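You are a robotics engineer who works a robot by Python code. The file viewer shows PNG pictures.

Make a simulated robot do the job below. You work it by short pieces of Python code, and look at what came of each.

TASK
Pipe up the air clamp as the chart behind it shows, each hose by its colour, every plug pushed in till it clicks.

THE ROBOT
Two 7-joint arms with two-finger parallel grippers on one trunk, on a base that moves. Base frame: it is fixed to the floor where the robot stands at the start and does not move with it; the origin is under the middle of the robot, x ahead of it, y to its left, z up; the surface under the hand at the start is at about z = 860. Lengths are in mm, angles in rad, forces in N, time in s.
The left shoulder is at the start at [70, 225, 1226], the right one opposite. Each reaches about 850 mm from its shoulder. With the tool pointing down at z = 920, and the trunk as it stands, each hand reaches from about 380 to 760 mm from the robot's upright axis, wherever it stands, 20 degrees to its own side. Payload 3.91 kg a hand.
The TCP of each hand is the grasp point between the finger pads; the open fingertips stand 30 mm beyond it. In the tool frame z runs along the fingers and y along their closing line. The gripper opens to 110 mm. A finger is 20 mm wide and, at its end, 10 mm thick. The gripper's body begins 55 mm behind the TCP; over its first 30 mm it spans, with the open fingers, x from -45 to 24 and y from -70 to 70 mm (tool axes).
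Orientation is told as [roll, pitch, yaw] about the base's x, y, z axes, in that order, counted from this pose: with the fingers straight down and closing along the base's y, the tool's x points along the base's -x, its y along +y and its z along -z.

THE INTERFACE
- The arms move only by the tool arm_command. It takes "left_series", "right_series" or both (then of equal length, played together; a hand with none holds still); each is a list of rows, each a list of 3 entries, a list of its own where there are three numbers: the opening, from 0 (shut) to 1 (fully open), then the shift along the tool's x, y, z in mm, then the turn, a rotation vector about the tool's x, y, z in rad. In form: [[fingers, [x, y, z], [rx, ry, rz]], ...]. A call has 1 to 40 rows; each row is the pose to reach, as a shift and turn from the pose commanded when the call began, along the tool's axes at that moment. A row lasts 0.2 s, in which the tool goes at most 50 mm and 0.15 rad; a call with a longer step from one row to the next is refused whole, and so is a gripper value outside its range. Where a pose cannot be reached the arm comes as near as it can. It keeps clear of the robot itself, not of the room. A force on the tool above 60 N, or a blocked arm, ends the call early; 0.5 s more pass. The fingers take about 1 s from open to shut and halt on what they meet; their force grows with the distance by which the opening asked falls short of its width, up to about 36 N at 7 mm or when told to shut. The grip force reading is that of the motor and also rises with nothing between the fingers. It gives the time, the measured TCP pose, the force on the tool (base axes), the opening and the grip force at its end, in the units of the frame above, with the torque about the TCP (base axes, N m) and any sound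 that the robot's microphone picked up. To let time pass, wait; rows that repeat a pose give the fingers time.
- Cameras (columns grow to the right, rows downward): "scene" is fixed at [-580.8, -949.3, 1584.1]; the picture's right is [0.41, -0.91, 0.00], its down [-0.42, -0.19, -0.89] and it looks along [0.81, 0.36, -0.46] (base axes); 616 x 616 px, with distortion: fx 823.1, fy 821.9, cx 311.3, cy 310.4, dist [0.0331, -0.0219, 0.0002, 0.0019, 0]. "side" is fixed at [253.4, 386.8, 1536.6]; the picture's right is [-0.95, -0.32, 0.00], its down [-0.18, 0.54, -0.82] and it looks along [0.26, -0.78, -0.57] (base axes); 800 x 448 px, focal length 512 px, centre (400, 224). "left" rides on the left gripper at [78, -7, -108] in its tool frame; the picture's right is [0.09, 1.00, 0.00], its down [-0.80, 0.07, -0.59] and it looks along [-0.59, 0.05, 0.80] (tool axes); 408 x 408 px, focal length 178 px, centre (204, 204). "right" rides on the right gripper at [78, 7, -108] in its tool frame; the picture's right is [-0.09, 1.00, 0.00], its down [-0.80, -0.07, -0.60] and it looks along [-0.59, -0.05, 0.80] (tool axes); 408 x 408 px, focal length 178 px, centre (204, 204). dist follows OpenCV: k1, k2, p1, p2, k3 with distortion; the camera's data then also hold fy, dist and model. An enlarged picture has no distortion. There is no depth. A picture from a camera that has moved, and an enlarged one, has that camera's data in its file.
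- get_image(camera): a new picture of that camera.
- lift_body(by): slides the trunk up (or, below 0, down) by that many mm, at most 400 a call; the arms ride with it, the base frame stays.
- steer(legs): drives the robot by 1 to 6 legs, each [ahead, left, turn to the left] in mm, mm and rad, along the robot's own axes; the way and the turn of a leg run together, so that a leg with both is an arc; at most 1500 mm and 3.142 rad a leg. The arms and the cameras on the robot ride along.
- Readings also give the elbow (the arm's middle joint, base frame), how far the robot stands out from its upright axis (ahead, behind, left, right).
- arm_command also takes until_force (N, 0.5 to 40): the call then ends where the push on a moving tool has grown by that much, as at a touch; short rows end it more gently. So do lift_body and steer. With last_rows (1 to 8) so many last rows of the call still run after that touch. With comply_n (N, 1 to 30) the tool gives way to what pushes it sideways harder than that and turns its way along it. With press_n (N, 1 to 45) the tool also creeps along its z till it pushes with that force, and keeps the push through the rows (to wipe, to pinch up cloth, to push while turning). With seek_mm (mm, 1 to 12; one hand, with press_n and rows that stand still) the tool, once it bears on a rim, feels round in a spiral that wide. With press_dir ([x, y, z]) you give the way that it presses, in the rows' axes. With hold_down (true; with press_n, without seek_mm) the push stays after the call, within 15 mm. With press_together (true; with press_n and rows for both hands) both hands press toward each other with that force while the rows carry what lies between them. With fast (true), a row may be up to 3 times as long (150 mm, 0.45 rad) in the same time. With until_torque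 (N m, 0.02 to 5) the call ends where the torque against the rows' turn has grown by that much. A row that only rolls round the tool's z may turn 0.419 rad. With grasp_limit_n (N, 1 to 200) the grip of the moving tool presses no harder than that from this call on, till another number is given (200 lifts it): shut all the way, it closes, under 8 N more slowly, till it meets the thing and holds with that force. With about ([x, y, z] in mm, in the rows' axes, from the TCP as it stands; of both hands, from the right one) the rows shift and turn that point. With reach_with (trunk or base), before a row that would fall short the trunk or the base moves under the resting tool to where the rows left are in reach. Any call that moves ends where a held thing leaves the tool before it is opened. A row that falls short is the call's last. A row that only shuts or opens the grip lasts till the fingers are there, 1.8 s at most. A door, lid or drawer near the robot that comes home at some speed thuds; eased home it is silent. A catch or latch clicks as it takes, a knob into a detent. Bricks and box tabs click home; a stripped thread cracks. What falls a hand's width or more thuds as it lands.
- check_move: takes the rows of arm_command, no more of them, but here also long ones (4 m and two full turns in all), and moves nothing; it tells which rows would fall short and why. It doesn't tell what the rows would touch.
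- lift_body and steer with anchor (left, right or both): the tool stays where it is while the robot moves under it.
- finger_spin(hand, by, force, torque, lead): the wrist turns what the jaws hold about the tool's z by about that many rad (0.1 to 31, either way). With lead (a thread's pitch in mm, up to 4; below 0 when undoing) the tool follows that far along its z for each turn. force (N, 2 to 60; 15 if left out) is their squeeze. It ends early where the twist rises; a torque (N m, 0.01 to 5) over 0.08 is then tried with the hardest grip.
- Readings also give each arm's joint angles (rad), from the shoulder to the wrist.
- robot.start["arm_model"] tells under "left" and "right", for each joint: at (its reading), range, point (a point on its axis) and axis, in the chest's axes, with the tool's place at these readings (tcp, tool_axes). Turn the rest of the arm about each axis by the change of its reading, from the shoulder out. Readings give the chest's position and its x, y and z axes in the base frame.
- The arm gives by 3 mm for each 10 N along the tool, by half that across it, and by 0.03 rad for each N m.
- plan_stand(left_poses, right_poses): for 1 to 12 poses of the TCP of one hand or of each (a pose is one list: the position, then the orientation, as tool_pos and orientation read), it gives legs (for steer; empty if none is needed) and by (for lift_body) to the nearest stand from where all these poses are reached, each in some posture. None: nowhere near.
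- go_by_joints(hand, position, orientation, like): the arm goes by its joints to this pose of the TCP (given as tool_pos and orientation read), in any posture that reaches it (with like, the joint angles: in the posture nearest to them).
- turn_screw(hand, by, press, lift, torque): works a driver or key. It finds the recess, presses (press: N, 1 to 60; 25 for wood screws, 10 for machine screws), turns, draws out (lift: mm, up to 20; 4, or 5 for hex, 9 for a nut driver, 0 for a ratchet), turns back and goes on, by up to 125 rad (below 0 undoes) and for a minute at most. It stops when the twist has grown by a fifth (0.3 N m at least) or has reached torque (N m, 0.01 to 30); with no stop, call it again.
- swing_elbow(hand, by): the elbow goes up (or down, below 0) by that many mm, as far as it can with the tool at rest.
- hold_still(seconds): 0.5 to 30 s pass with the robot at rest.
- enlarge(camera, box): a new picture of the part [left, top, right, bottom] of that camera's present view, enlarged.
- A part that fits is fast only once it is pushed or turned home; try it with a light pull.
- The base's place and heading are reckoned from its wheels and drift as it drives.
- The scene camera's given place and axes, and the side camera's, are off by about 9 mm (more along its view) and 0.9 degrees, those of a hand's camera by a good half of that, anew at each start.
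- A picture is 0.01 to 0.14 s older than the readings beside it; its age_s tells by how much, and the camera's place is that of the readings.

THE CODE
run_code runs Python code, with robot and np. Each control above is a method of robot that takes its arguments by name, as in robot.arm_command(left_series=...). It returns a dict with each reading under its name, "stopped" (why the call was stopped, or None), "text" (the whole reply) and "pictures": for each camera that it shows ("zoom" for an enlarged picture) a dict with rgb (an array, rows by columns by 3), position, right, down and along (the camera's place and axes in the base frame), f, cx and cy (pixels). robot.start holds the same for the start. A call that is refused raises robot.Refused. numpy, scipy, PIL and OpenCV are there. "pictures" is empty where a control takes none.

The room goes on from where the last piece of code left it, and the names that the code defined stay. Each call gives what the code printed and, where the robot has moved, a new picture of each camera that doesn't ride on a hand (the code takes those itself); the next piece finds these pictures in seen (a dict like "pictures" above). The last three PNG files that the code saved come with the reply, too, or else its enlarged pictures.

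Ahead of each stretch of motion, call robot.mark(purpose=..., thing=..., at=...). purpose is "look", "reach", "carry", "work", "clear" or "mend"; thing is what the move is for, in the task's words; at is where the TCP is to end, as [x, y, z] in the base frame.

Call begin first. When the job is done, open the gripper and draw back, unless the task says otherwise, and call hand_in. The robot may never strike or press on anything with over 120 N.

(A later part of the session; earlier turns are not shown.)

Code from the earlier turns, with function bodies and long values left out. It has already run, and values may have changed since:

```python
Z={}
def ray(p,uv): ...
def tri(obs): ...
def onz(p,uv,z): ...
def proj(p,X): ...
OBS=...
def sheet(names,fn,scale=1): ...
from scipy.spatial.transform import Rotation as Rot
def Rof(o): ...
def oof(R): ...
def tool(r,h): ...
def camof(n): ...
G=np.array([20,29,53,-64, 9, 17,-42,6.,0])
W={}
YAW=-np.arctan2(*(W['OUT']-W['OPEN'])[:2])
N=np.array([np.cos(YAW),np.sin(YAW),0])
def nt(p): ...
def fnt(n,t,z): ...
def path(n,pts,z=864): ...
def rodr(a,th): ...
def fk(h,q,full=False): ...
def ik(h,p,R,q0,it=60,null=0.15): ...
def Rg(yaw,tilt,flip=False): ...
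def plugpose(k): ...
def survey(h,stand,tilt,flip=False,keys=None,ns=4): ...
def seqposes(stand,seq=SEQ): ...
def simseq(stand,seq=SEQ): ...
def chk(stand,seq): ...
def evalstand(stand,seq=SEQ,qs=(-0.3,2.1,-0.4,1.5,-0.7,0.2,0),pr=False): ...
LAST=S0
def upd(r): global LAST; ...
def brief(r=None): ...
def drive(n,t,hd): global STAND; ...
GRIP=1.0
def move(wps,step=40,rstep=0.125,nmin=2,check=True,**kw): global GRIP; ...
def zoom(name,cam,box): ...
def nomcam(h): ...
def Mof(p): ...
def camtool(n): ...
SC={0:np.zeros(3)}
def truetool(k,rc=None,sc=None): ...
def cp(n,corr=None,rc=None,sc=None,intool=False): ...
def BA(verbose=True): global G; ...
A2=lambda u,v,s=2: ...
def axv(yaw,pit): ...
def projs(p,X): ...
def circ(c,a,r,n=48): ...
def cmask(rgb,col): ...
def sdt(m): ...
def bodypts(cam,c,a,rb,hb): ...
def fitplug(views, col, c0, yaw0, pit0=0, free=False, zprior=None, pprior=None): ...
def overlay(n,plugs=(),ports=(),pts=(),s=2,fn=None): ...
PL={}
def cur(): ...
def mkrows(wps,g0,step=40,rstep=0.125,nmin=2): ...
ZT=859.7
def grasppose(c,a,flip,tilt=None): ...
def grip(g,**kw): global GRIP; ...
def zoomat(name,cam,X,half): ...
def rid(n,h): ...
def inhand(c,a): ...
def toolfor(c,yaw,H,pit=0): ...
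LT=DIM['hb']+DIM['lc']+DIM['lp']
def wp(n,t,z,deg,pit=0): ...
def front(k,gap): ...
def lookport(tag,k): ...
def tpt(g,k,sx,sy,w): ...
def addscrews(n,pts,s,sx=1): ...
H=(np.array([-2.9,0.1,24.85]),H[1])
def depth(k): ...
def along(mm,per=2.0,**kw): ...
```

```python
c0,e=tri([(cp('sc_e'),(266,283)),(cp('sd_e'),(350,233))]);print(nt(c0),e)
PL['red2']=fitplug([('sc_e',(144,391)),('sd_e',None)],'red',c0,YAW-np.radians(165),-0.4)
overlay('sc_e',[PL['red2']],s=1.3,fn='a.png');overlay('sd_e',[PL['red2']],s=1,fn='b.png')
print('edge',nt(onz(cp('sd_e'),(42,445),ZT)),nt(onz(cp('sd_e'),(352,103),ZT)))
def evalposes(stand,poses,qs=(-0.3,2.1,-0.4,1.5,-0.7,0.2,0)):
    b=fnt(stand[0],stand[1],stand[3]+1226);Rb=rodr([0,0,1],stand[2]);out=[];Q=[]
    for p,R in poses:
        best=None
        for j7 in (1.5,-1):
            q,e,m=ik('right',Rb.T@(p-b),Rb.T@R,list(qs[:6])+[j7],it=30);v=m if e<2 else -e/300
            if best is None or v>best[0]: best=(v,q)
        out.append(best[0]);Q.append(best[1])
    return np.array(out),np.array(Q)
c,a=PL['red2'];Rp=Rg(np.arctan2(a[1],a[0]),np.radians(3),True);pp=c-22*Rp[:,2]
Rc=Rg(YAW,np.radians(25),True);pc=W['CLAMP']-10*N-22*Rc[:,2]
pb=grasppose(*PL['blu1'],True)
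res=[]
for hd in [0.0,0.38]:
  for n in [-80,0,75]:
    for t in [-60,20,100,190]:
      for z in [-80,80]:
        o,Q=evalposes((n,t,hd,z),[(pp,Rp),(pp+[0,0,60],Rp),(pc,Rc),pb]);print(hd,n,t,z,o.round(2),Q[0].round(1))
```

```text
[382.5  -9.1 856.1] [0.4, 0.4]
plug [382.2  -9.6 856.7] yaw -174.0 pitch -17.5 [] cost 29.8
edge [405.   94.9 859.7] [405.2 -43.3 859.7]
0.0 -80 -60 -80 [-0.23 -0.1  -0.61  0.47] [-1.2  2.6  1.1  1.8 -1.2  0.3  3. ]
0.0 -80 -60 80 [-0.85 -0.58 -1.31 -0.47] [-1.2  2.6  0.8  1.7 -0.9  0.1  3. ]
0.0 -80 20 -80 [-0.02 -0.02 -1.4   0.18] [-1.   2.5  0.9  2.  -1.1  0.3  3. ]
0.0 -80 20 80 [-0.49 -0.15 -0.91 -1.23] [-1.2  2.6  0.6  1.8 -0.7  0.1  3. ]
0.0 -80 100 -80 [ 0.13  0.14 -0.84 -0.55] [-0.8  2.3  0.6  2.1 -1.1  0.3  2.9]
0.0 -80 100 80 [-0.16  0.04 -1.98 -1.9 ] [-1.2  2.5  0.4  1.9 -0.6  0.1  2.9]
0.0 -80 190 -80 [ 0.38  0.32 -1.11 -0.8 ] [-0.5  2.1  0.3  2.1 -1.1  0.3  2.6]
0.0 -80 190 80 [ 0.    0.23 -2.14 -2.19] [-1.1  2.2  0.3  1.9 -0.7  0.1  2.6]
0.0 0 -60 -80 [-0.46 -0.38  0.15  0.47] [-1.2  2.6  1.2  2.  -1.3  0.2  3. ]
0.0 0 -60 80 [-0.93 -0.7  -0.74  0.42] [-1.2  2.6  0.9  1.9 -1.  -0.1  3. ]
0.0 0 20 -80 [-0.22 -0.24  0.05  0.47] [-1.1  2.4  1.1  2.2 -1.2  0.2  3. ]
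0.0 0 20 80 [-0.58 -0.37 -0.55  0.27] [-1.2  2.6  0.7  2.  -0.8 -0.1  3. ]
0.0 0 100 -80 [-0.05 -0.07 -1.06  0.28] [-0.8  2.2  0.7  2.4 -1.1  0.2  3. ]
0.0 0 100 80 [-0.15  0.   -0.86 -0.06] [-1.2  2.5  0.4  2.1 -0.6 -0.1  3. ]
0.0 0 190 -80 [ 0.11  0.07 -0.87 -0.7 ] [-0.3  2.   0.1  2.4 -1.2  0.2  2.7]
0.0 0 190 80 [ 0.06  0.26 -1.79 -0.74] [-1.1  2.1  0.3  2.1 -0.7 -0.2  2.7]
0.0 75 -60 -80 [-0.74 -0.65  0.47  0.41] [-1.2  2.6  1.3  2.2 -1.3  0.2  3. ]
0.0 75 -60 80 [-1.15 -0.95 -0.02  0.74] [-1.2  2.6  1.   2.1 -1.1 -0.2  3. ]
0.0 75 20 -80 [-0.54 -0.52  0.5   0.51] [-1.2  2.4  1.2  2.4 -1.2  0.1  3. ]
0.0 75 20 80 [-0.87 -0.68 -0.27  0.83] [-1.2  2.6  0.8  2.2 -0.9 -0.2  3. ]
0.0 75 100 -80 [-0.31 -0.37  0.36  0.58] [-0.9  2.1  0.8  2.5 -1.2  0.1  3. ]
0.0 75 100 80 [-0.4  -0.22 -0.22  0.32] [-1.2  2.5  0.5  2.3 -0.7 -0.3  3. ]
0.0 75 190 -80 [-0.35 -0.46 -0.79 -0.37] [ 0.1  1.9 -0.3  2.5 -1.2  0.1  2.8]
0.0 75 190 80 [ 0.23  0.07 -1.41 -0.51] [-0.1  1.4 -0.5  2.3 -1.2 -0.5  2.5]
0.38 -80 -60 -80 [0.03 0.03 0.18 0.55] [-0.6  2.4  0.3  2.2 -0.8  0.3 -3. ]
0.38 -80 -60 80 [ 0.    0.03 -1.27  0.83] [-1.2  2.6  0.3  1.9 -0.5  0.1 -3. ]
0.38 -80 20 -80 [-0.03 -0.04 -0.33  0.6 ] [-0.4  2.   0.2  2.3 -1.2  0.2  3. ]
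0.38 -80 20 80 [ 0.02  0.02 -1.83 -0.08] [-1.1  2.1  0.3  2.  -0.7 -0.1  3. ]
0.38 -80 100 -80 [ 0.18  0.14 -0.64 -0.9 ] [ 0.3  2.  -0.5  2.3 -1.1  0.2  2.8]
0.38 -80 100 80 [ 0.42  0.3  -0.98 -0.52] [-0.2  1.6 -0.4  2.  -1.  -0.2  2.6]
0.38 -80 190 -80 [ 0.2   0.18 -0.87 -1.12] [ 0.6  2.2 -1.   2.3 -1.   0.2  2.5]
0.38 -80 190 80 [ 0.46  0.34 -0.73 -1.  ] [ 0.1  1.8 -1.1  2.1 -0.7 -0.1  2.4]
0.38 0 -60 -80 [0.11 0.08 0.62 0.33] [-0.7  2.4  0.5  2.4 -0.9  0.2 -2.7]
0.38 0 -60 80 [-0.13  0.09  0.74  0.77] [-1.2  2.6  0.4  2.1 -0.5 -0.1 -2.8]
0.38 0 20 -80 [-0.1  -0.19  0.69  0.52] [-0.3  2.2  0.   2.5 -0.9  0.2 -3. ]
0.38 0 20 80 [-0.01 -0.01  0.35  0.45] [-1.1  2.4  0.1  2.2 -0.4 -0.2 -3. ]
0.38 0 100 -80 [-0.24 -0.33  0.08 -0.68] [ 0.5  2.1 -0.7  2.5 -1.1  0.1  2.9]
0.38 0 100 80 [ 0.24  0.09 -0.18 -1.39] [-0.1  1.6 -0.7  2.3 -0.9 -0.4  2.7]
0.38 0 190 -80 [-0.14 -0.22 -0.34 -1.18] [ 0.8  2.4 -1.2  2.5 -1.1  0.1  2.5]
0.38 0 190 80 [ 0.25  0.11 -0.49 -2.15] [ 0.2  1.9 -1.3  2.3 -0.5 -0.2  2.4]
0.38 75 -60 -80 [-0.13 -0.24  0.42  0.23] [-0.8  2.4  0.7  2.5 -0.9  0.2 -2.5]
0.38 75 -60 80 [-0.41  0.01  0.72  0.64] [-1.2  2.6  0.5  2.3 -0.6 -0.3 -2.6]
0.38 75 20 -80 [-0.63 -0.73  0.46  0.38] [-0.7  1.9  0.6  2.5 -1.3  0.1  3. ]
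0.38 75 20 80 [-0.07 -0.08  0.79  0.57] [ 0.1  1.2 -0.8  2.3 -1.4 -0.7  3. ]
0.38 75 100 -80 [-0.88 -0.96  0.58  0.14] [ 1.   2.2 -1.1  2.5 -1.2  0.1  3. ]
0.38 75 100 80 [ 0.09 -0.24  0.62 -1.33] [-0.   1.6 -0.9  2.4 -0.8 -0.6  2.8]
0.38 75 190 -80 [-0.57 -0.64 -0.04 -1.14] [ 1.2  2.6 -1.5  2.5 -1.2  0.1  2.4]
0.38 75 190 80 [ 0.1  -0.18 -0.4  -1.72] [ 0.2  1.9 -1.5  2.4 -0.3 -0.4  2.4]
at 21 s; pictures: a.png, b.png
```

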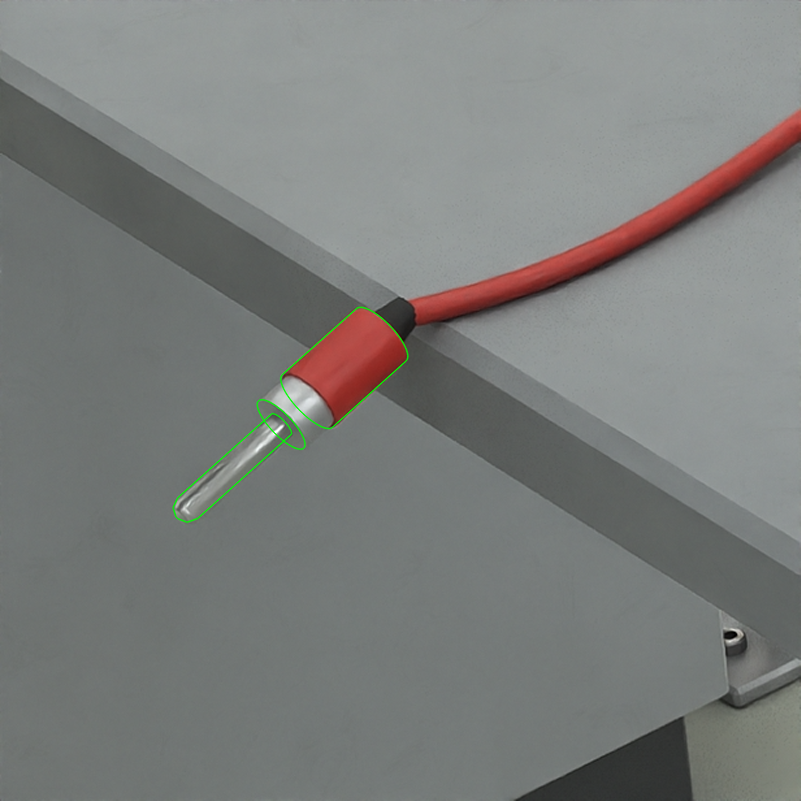

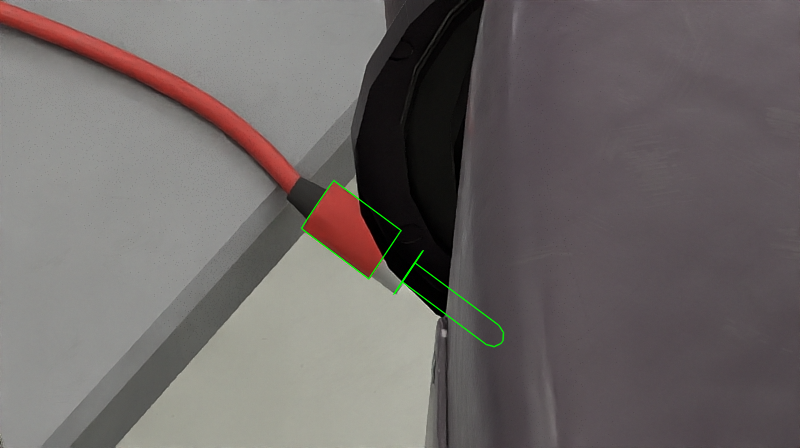

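```python
c,a=PL['red2'];yp=np.arctan2(a[1],a[0]);Rp=Rg(yp,0,True);pp=c-22*Rp[:,2]
print(evalposes((-110,190,0.38,-80),[(pp,Rp),(pp+[0,0,80],Rp)]))
P,R=cur()
robot.mark(purpose='clear',thing='red plug in valve port B',at=(P-45*R[:,2]).tolist())
grip(0.33)
robot.mark(purpose='reach',thing='red hose, second plug',at=pp.tolist())
P,R=cur()
move([(P-40*R[:,2]-8*N,R),(fnt(680,-130,990),Rg(YAW-np.radians(45),0.18,True)),(fnt(610,-60,985),Rg(YAW-np.radians(110),0.08,True)),(pp+185*N+[0,0,75],Rp,0.36)],rstep=0.14)
drive(-110,190,0.38);brief()
def lookplug(tag,pl,half=70):
    P,R=cur()
    zoomat('r_'+tag,'right',pl[0]+18*pl[1],half);overlay('r_'+tag,[pl],fn='a.png')
    zoomat('sc_'+tag,'scene',(P+[0,0,70]+pl[0])/2,65)
    overlay('sc_'+tag,[pl],pts=[P+R@tpt(G,k,np.sign(R[:,0]@(Z['sc_0']['position']-P)),sy,0) for k in('s1','s2') for sy in(1,-1)],s=1.5,fn='b.png')
lookplug('r2',PL['red2'])
zoomat('sc_B4','scene',W['B'],52);sheet(['sc_B4'],'c.png')
```

```text
(array([0.271, 0.248]), array([[ 0.587,  2.177, -1.001,  2.243, -1.023,  0.202,  2.463],
       [ 0.651,  2.312, -0.809,  2.266, -1.181,  0.423,  2.452]]))
t 22.9 stop None tcp [ 781.4 -175.7  934.4] [0.001, 0.251, 2.814] F [-0.6  0.9  0. ] Tq [-0.04, 0.03, 0.02] w 36.1 0.0 q [0.26, 2.128, -0.934, 1.417, -0.757, 0.504, -1.03]
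  > right_mean force: [0.99, 0.15, -0.68]
  > right joints allow a turn about the tool's z of: [4.363, -3.316]
t 29.6 stop None tcp [564.9  -8.4 957.1] [-0.001, 0.002, -0.232] F [ 0.7  0.8 -0.1] Tq [0.01, 0.06, -0.01] w 38.9 0.0 q [0.731, 2.306, -0.838, 2.302, -1.23, 0.407, 2.457]
  > right joints allow a turn about the tool's z of: [0.524, -5.411]
[-40.2, 215.7, 0.381]
t 31.8 stop None tcp [376.8  -5.8 956.2] [0.003, 0.001, -0.23] F [-0.1 -0.3  0.3] Tq [-0.01, -0.02, 0.0] w 38.9 0.1 q [0.73, 2.304, -0.838, 2.3, -1.229, 0.405, 2.454]
at 32 s; pictures: scene, side, a.png, b.png, c.png
```

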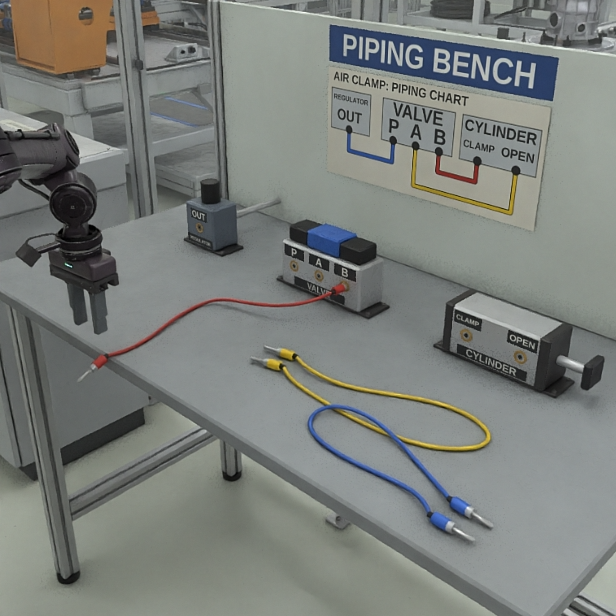

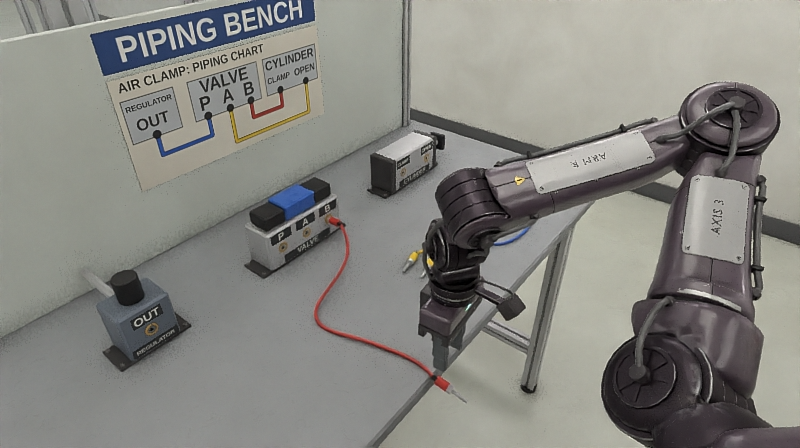

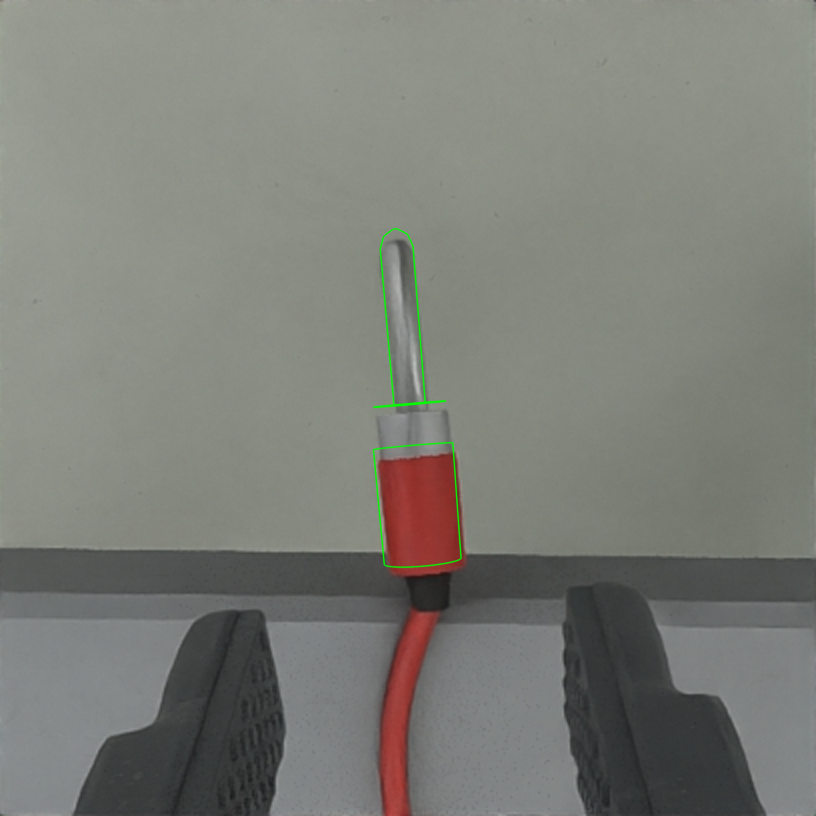

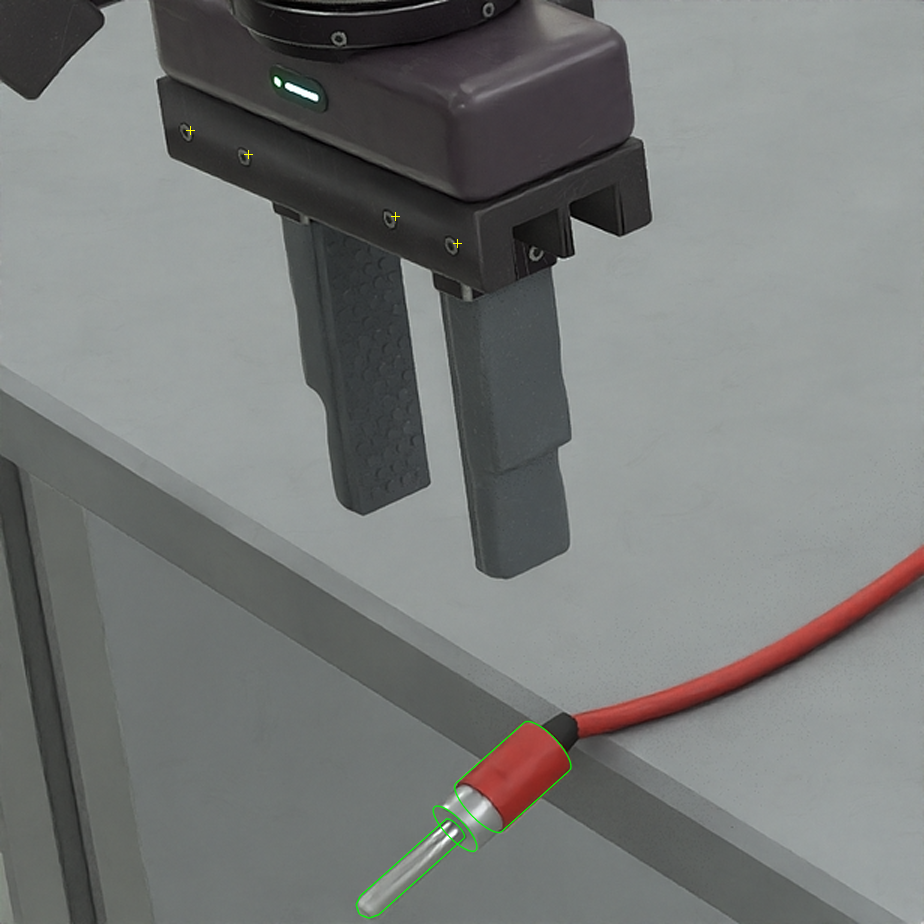

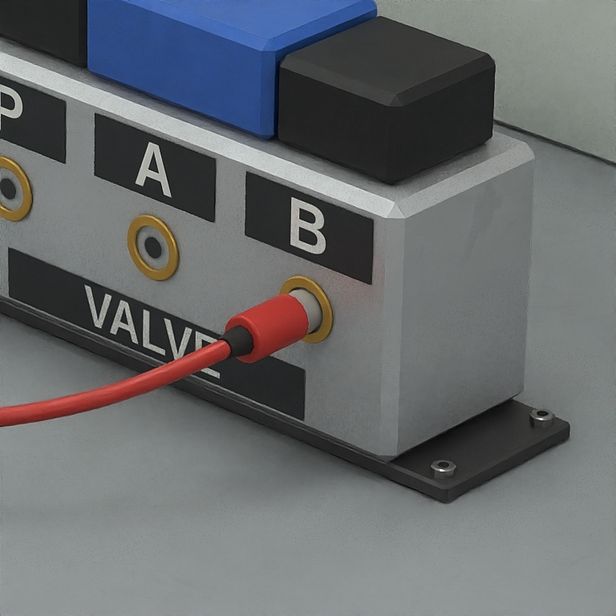

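```python
addscrews('sc_r2',[(186.5,132),(244.5,156.5),(390,218.5),(451.5,245.5)],1.5)
OBS['red2btip']=[('r_r2',A2(398,254)),('sc_r2',A2(370,905,1.5))]
zoom('sc_h1','scene',[60,190,360,490]);zoom('sd_h1','side',[290,205,480,415])
zoomat('sd_r2','side',PL['red2'][0],40)
BA(False);print(SC)
PL['red2']=fitplug([('sc_r2',A2(370,905,1.5)),('r_r2',A2(398,254)),('sd_r2',None)],'red',PL['red2'][0],yp,-0.3)
c,a=PL['red2'];yp=np.arctan2(a[1],a[0]);Rp=Rg(yp,0,True);pp=c-22*Rp[:,2]+1.0*Rp[:,0]
move([(pp+[0,0,30],Rp),(pp,Rp,0.3)],step=22)
P,R=cur();print(R.T@(c-P))
if np.linalg.norm(LAST['right_contact_force'])<3: grip(0)
lookplug('r3',PL['red2'],80)
sheet(['sd_h1'],'c.png')
```

```text
{0: array([0., 0., 0.]), 1: array([-0.155, -0.826, -0.005]), 2: array([-0.385,  0.216, -0.007])}
plug [382.3  -9.5 856.7] yaw 186.1 pitch -17.3 [] cost 31.0
t 33.5 stop None tcp [382.2  -8.3 879.9] [0.001, 0.001, -0.221] F [-0.2 -0.3 -0.8] Tq [-0.02, 0.0, 0.02] w 32.9 0.0 q [0.668, 2.175, -1.044, 2.262, -1.068, 0.187, 2.443]
  > right joints allow a turn about the tool's z of: [0.524, -5.585]
[-1.767  1.665 22.873]
t 34.5 stop None tcp [382.   -8.5 879.9] [0.001, 0.003, -0.221] F [-0.6 -0.2 -0.1] Tq [0.0, 0.02, 0.01] w 14.2 35.4 q [0.668, 2.176, -1.042, 2.26, -1.068, 0.188, 2.443]
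  > right_mean force: [-0.05, -0.29, 0.08]
  > right joints allow a turn about the tool's z of: [0.524, -5.585]
at 35 s; pictures: scene, side, a.png, b.png, c.png
```

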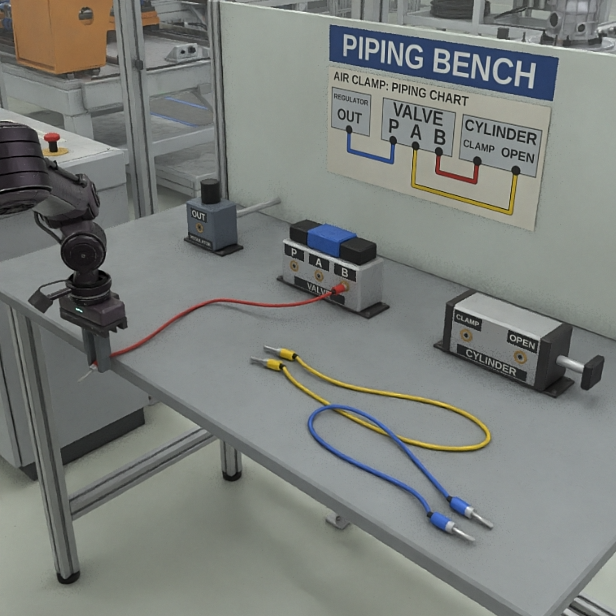

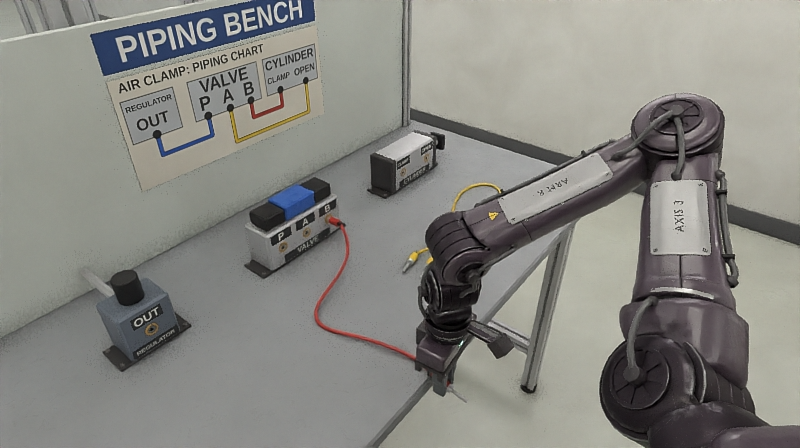

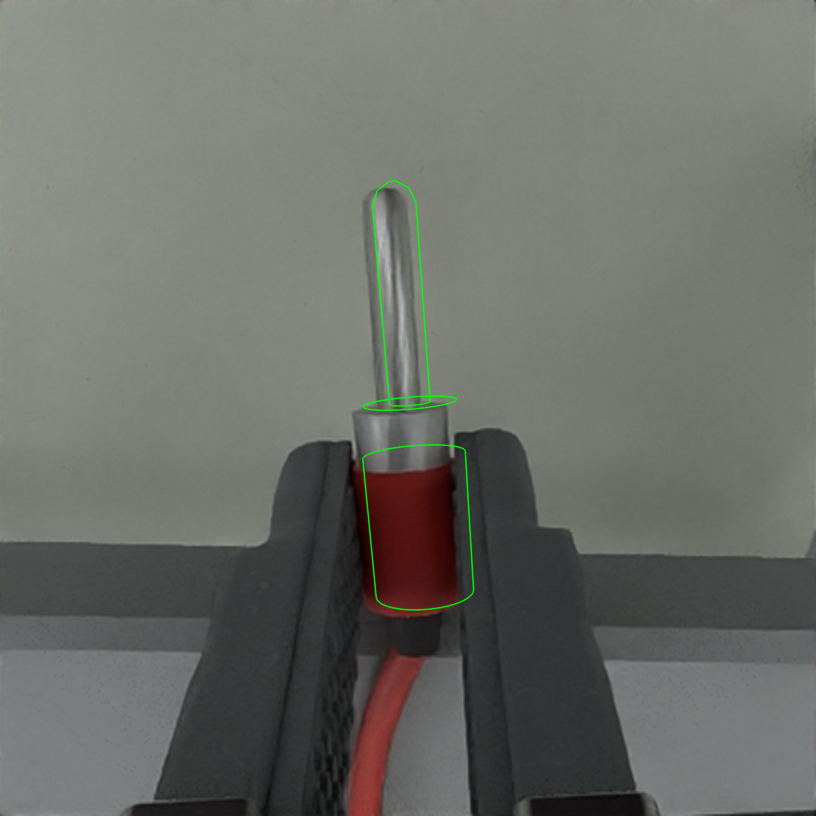

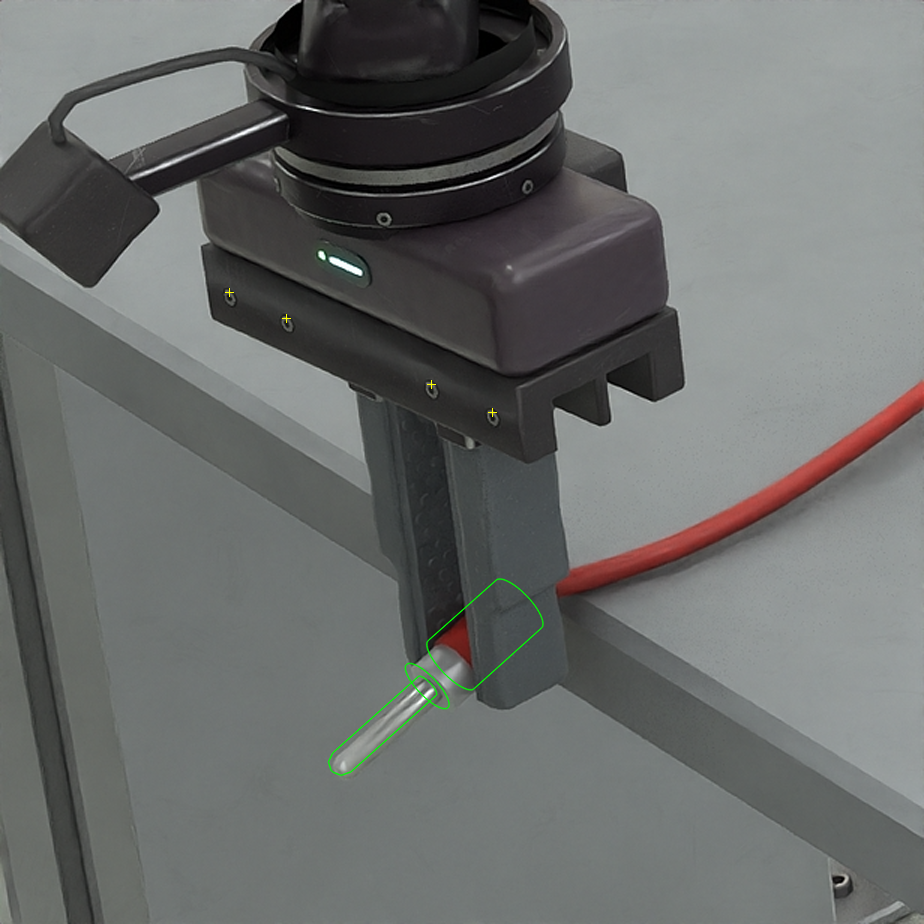

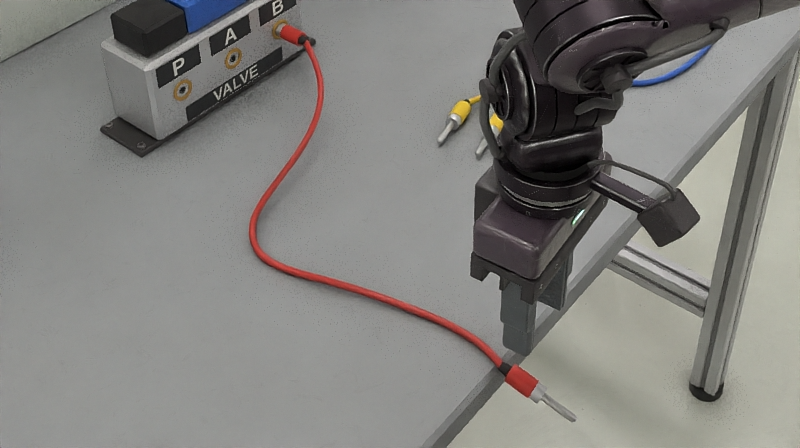

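```python
addscrews('sc_r3',[(230,298),(288,324),(432.5,390),(493.5,418)],1.5)
BA(False)
def setH(c,a):
    global H
    ct,at=inhand(c,a);ct[1]=0.1;at[1]=0;H=(ct,at/np.linalg.norm(at))
c,a=fitplug([('r_r3',A2(386,208)),('sc_r3',A2(345,766,1.5))],'red',PL['red2'][0],yp,-0.3,zprior=856.7)
setH(c,a)
robot.mark(purpose='carry',thing='red hose, second plug, to cylinder port CLAMP',at=front('CLAMP',0)[0].tolist())
move([wp(384,-15,900,-172,-14),wp(378,-130,1000,-148,-4),wp(368,-270,1030,-120)])
drive(40,0,0.38);brief()
zoom('sc_h2','scene',[200,200,500,500]);zoom('sd_h2','side',[290,130,560,340])
move([wp(635,-478,985,-62),wp(712,-453,920,-8),front('CLAMP',14)])
lookport('C1','CLAMP');sheet(['sc_h2','sd_h2'],'c.png')
```

```text
plug [381.9 -12.8 857.8] yaw 184.9 pitch -18.0 [] cost 93.1
in hand [-1.854 -0.25  21.225] [0.95  0.021 0.311] 18.132766707538337
t 37.2 stop None tcp [ 374.1 -261.7 1050.5] [0.0, 0.317, 0.719] F [ 0.1 -0.4 -0.4] Tq [-0.02, 0.02, -0.02] w 14.2 36.1 q [0.494, 2.564, -1.079, 1.742, -1.375, 0.529, 0.672]
  > right joints allow a turn about the tool's z of: [2.269, -3.665]
[38.2, -8.1, 0.39]
t 39.9 stop None tcp [ 523.3 -446.1 1049.9] [-0.001, 0.322, 0.723] F [-0.9  0.3 -1.1] Tq [-0.01, 0.04, -0.01] w 14.2 36.1 q [0.494, 2.566, -1.079, 1.745, -1.375, 0.531, 0.674]
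t 44.2 stop None tcp [ 739.2 -439.5  929.6] [-0.005, 0.316, 2.814] F [-0.3 -0.2  0.2] Tq [-0.01, 0.01, -0.03] w 14.2 35.6 q [0.321, 2.135, -1.182, 1.304, -0.532, 0.593, -1.066]
  > right joints allow a turn about the tool's z of: [4.712, -3.316]
at 45 s; pictures: scene, side, a.png, b.png, c.png
```

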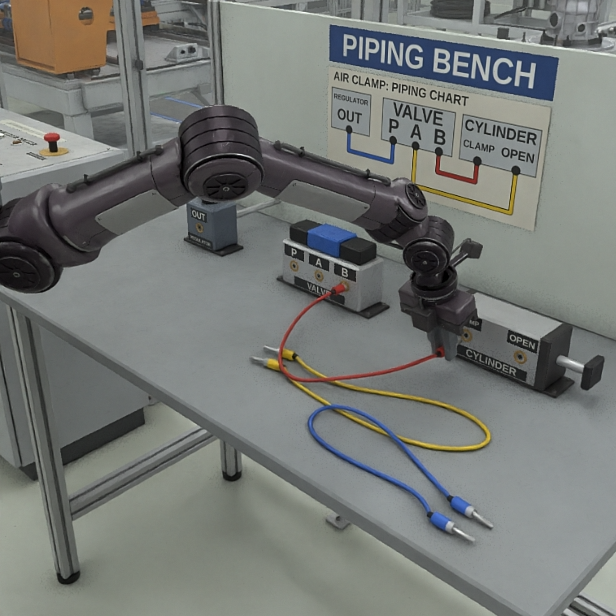

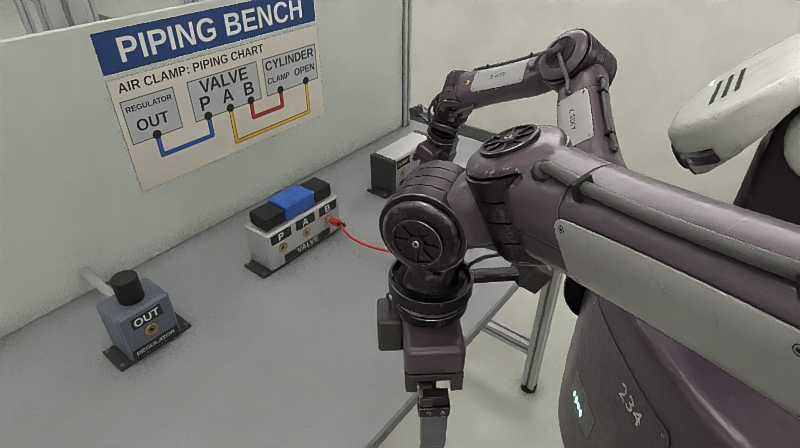

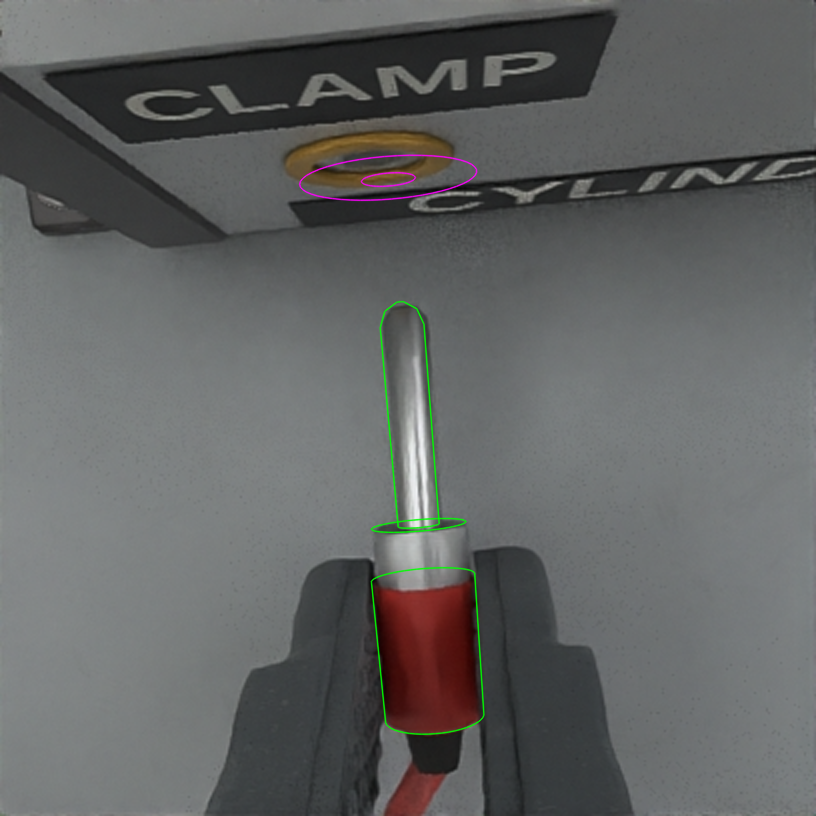

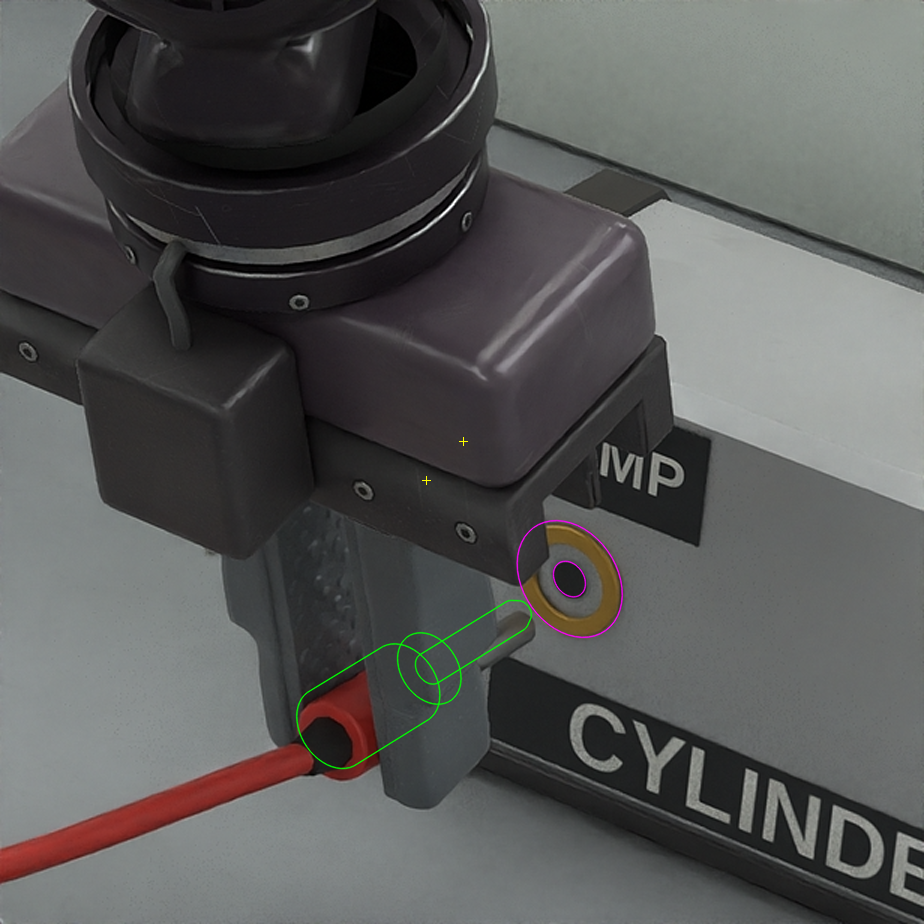

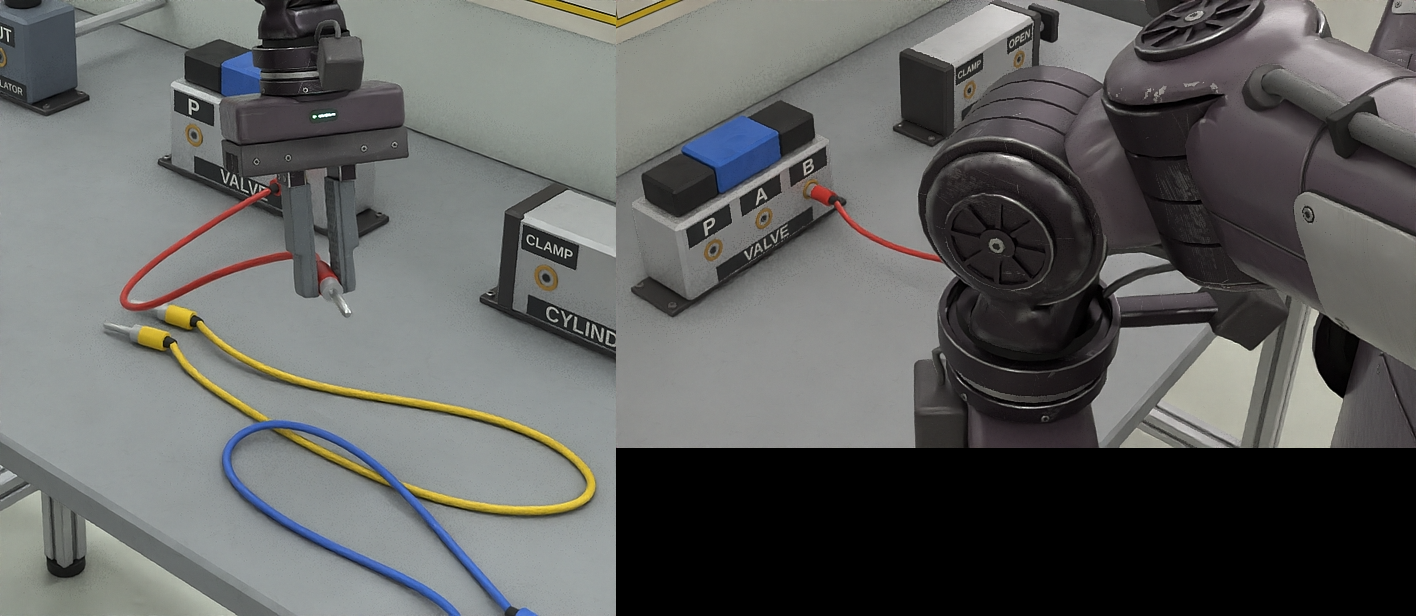

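```python
addscrews('sc_C1',[(465,533),(363.5,491),None,(28,352)],1.5,-1)
OBS['CLAMP'].append(('r_C1',A2(370,159.5)))
BA(False);print(SC)
def refit(views,col,k):
    P,R=cur()
    c,a=fitplug(views,col,P+R@H[0],YAW,zprior=(P+R@H[0])[2])
    inhand(c,a);print('tip-port fit',nt(c+LT*a-W[k]),'model',nt(P+R@(H[0]+LT*H[1])-W[k]))
    x,e=tri([(cp(n),uv) for n,uv in views if uv is not None]);print('tri',nt(x+3*N-W[k]),e)
    return c,a
c,a=refit([('r_C1',A2(403.5,325)),('sc_C1',A2(521,625,1.5))],'red','CLAMP')
P,R=cur();overlay('sc_C1',[(P+R@H[0],R@H[1])],['CLAMP'],s=1.5,fn='a.png');overlay('r_C1',[(P+R@H[0],R@H[1])],['CLAMP'],fn='b.png');
```

```text
{0: array([0., 0., 0.]), 1: array([-0.225, -0.864, -0.005]), 2: array([-0.989, -0.363, -0.008]), 3: array([-2.176, -0.759, -0.008])}
plug [ 737.2 -447.   907.9] yaw -0.7 pitch 1.0 [] cost 71.5
in hand [-1.926  0.072 21.217] [0.957 0.011 0.291] 16.945800892908657
tip-port fit [-16.9  -2.5  -0.8] model [-16.8  -2.   -1.8]
tri [-16.6  -2.6  -1. ] [0.4, 0.4]
at 45 s; pictures: a.png, b.png
```

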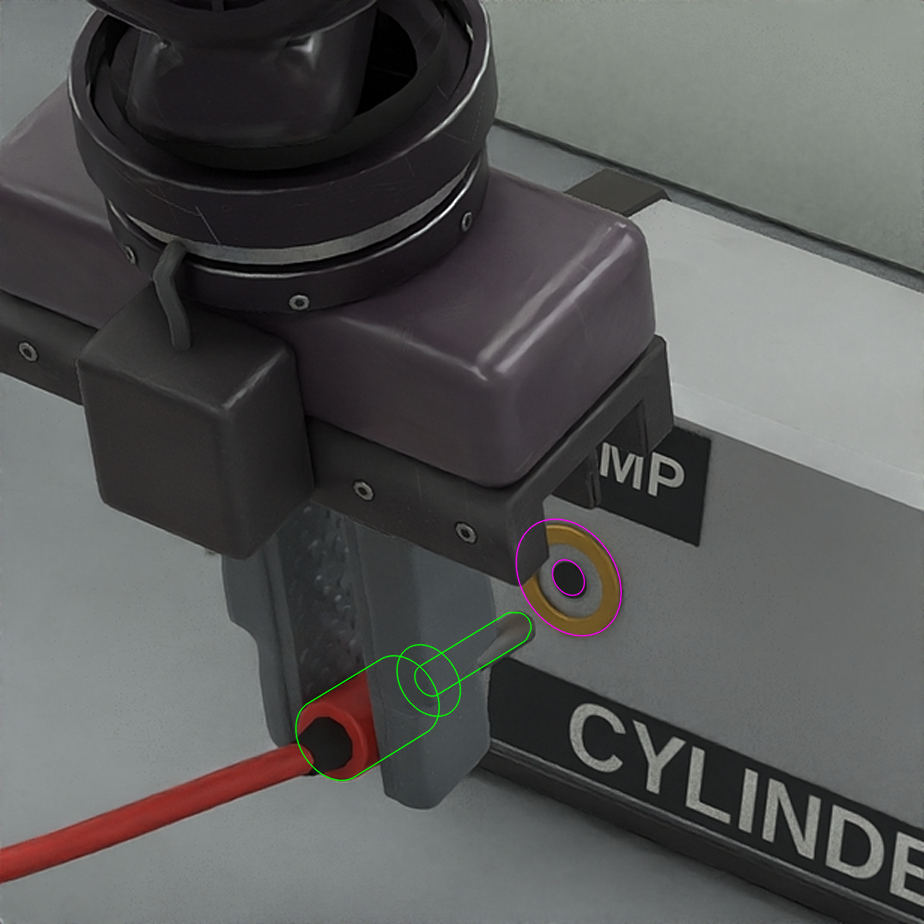

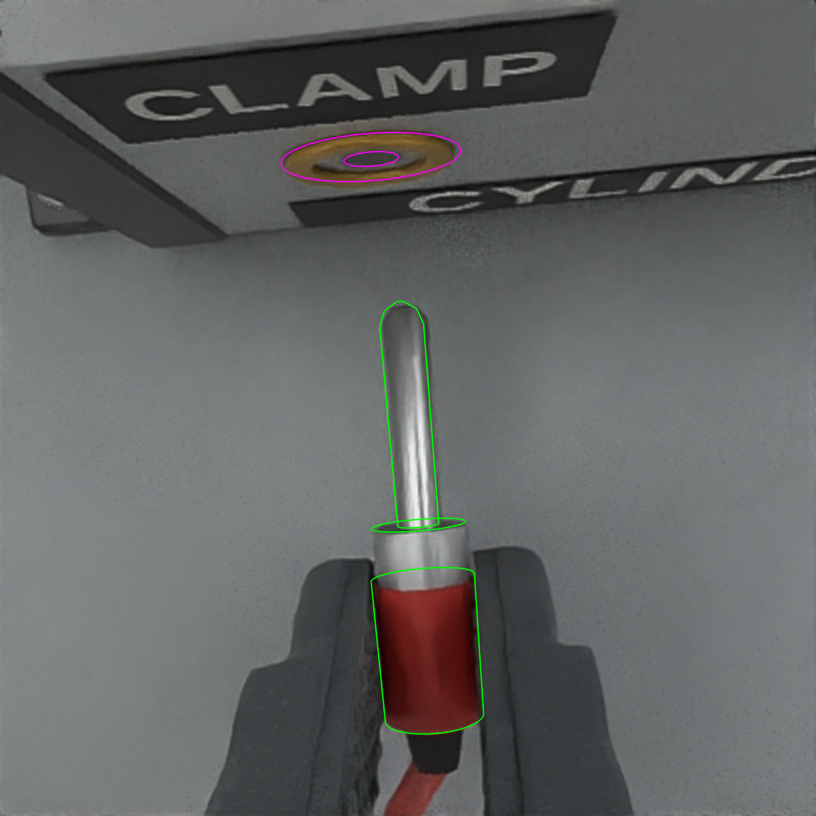

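```python
H=(np.array([-1.9,0.2,21.2]),np.array([np.cos(np.radians(17.5)),0.004,np.sin(np.radians(17.5))]))
def insert(k,name,end=42):
    robot.mark(purpose='work',thing='push %s into port %s till it clicks'%(name,k),at=front(k,-30)[0].tolist())
    P,R=cur();g0=-(P+R@(H[0]+LT*H[1])-W[k])@N
    gaps=list(np.linspace(g0,-20,int(np.ceil((g0+20)/5))+1)[1:])+list(np.linspace(-20,-end,8)[1:])
    rows=[]
    for i,g in enumerate(gaps):
        p,Rw=front(k,g);u=min(1,(i+1)/2);p=u*p+(1-u)*(P+(g0-g)*N)
        rows.append([0,(R.T@(p-P)).tolist(),(u*Rot.from_matrix(R.T@Rw).as_rotvec()).tolist()])
    c=robot.check_move(right_series=rows)['text']
    if 'every row is in reach' not in c: raise RuntimeError(c)
    r=upd(robot.arm_command(right_series=rows,until_force=33));brief(r);depth(k);return r
r=insert('CLAMP','red plug')
if 'snap' in r['text'] or 'click' in r['text']:
    f=-np.array(r['right_contact_force'])@N
    along(-(f+7)*0.5,4);depth('CLAMP')
```

```text
t 47.9 stop None tcp [ 788.  -436.5  931.2] [-0.005, 0.287, 2.82] F [-24.9   5.3   1.7] Tq [0.18, 0.16, 0.1] w 14.2 36.0 q [-0.031, 1.986, -0.869, 0.988, -0.599, 0.733, -1.101]
  > right joints allow a turn about the tool's z of: [5.061, -3.491]
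  > heard: snap
tip-port [32.6  1.7 -0.2]
t 48.9 stop None tcp [ 787.  -436.5  930.4] [0.002, 0.313, 2.822] F [ 7.2 -0.7 -1.4] Tq [-0.04, -0.07, -0.1] w 14.2 36.3 q [0.101, 2.025, -0.967, 1.084, -0.579, 0.667, -1.091]
  > right joints allow a turn about the tool's z of: [4.712, -3.316]
tip-port [32.8  1.5  0.3]
at 49 s; pictures: scene, side, 144_zoom.png, 146_zoom.png
```

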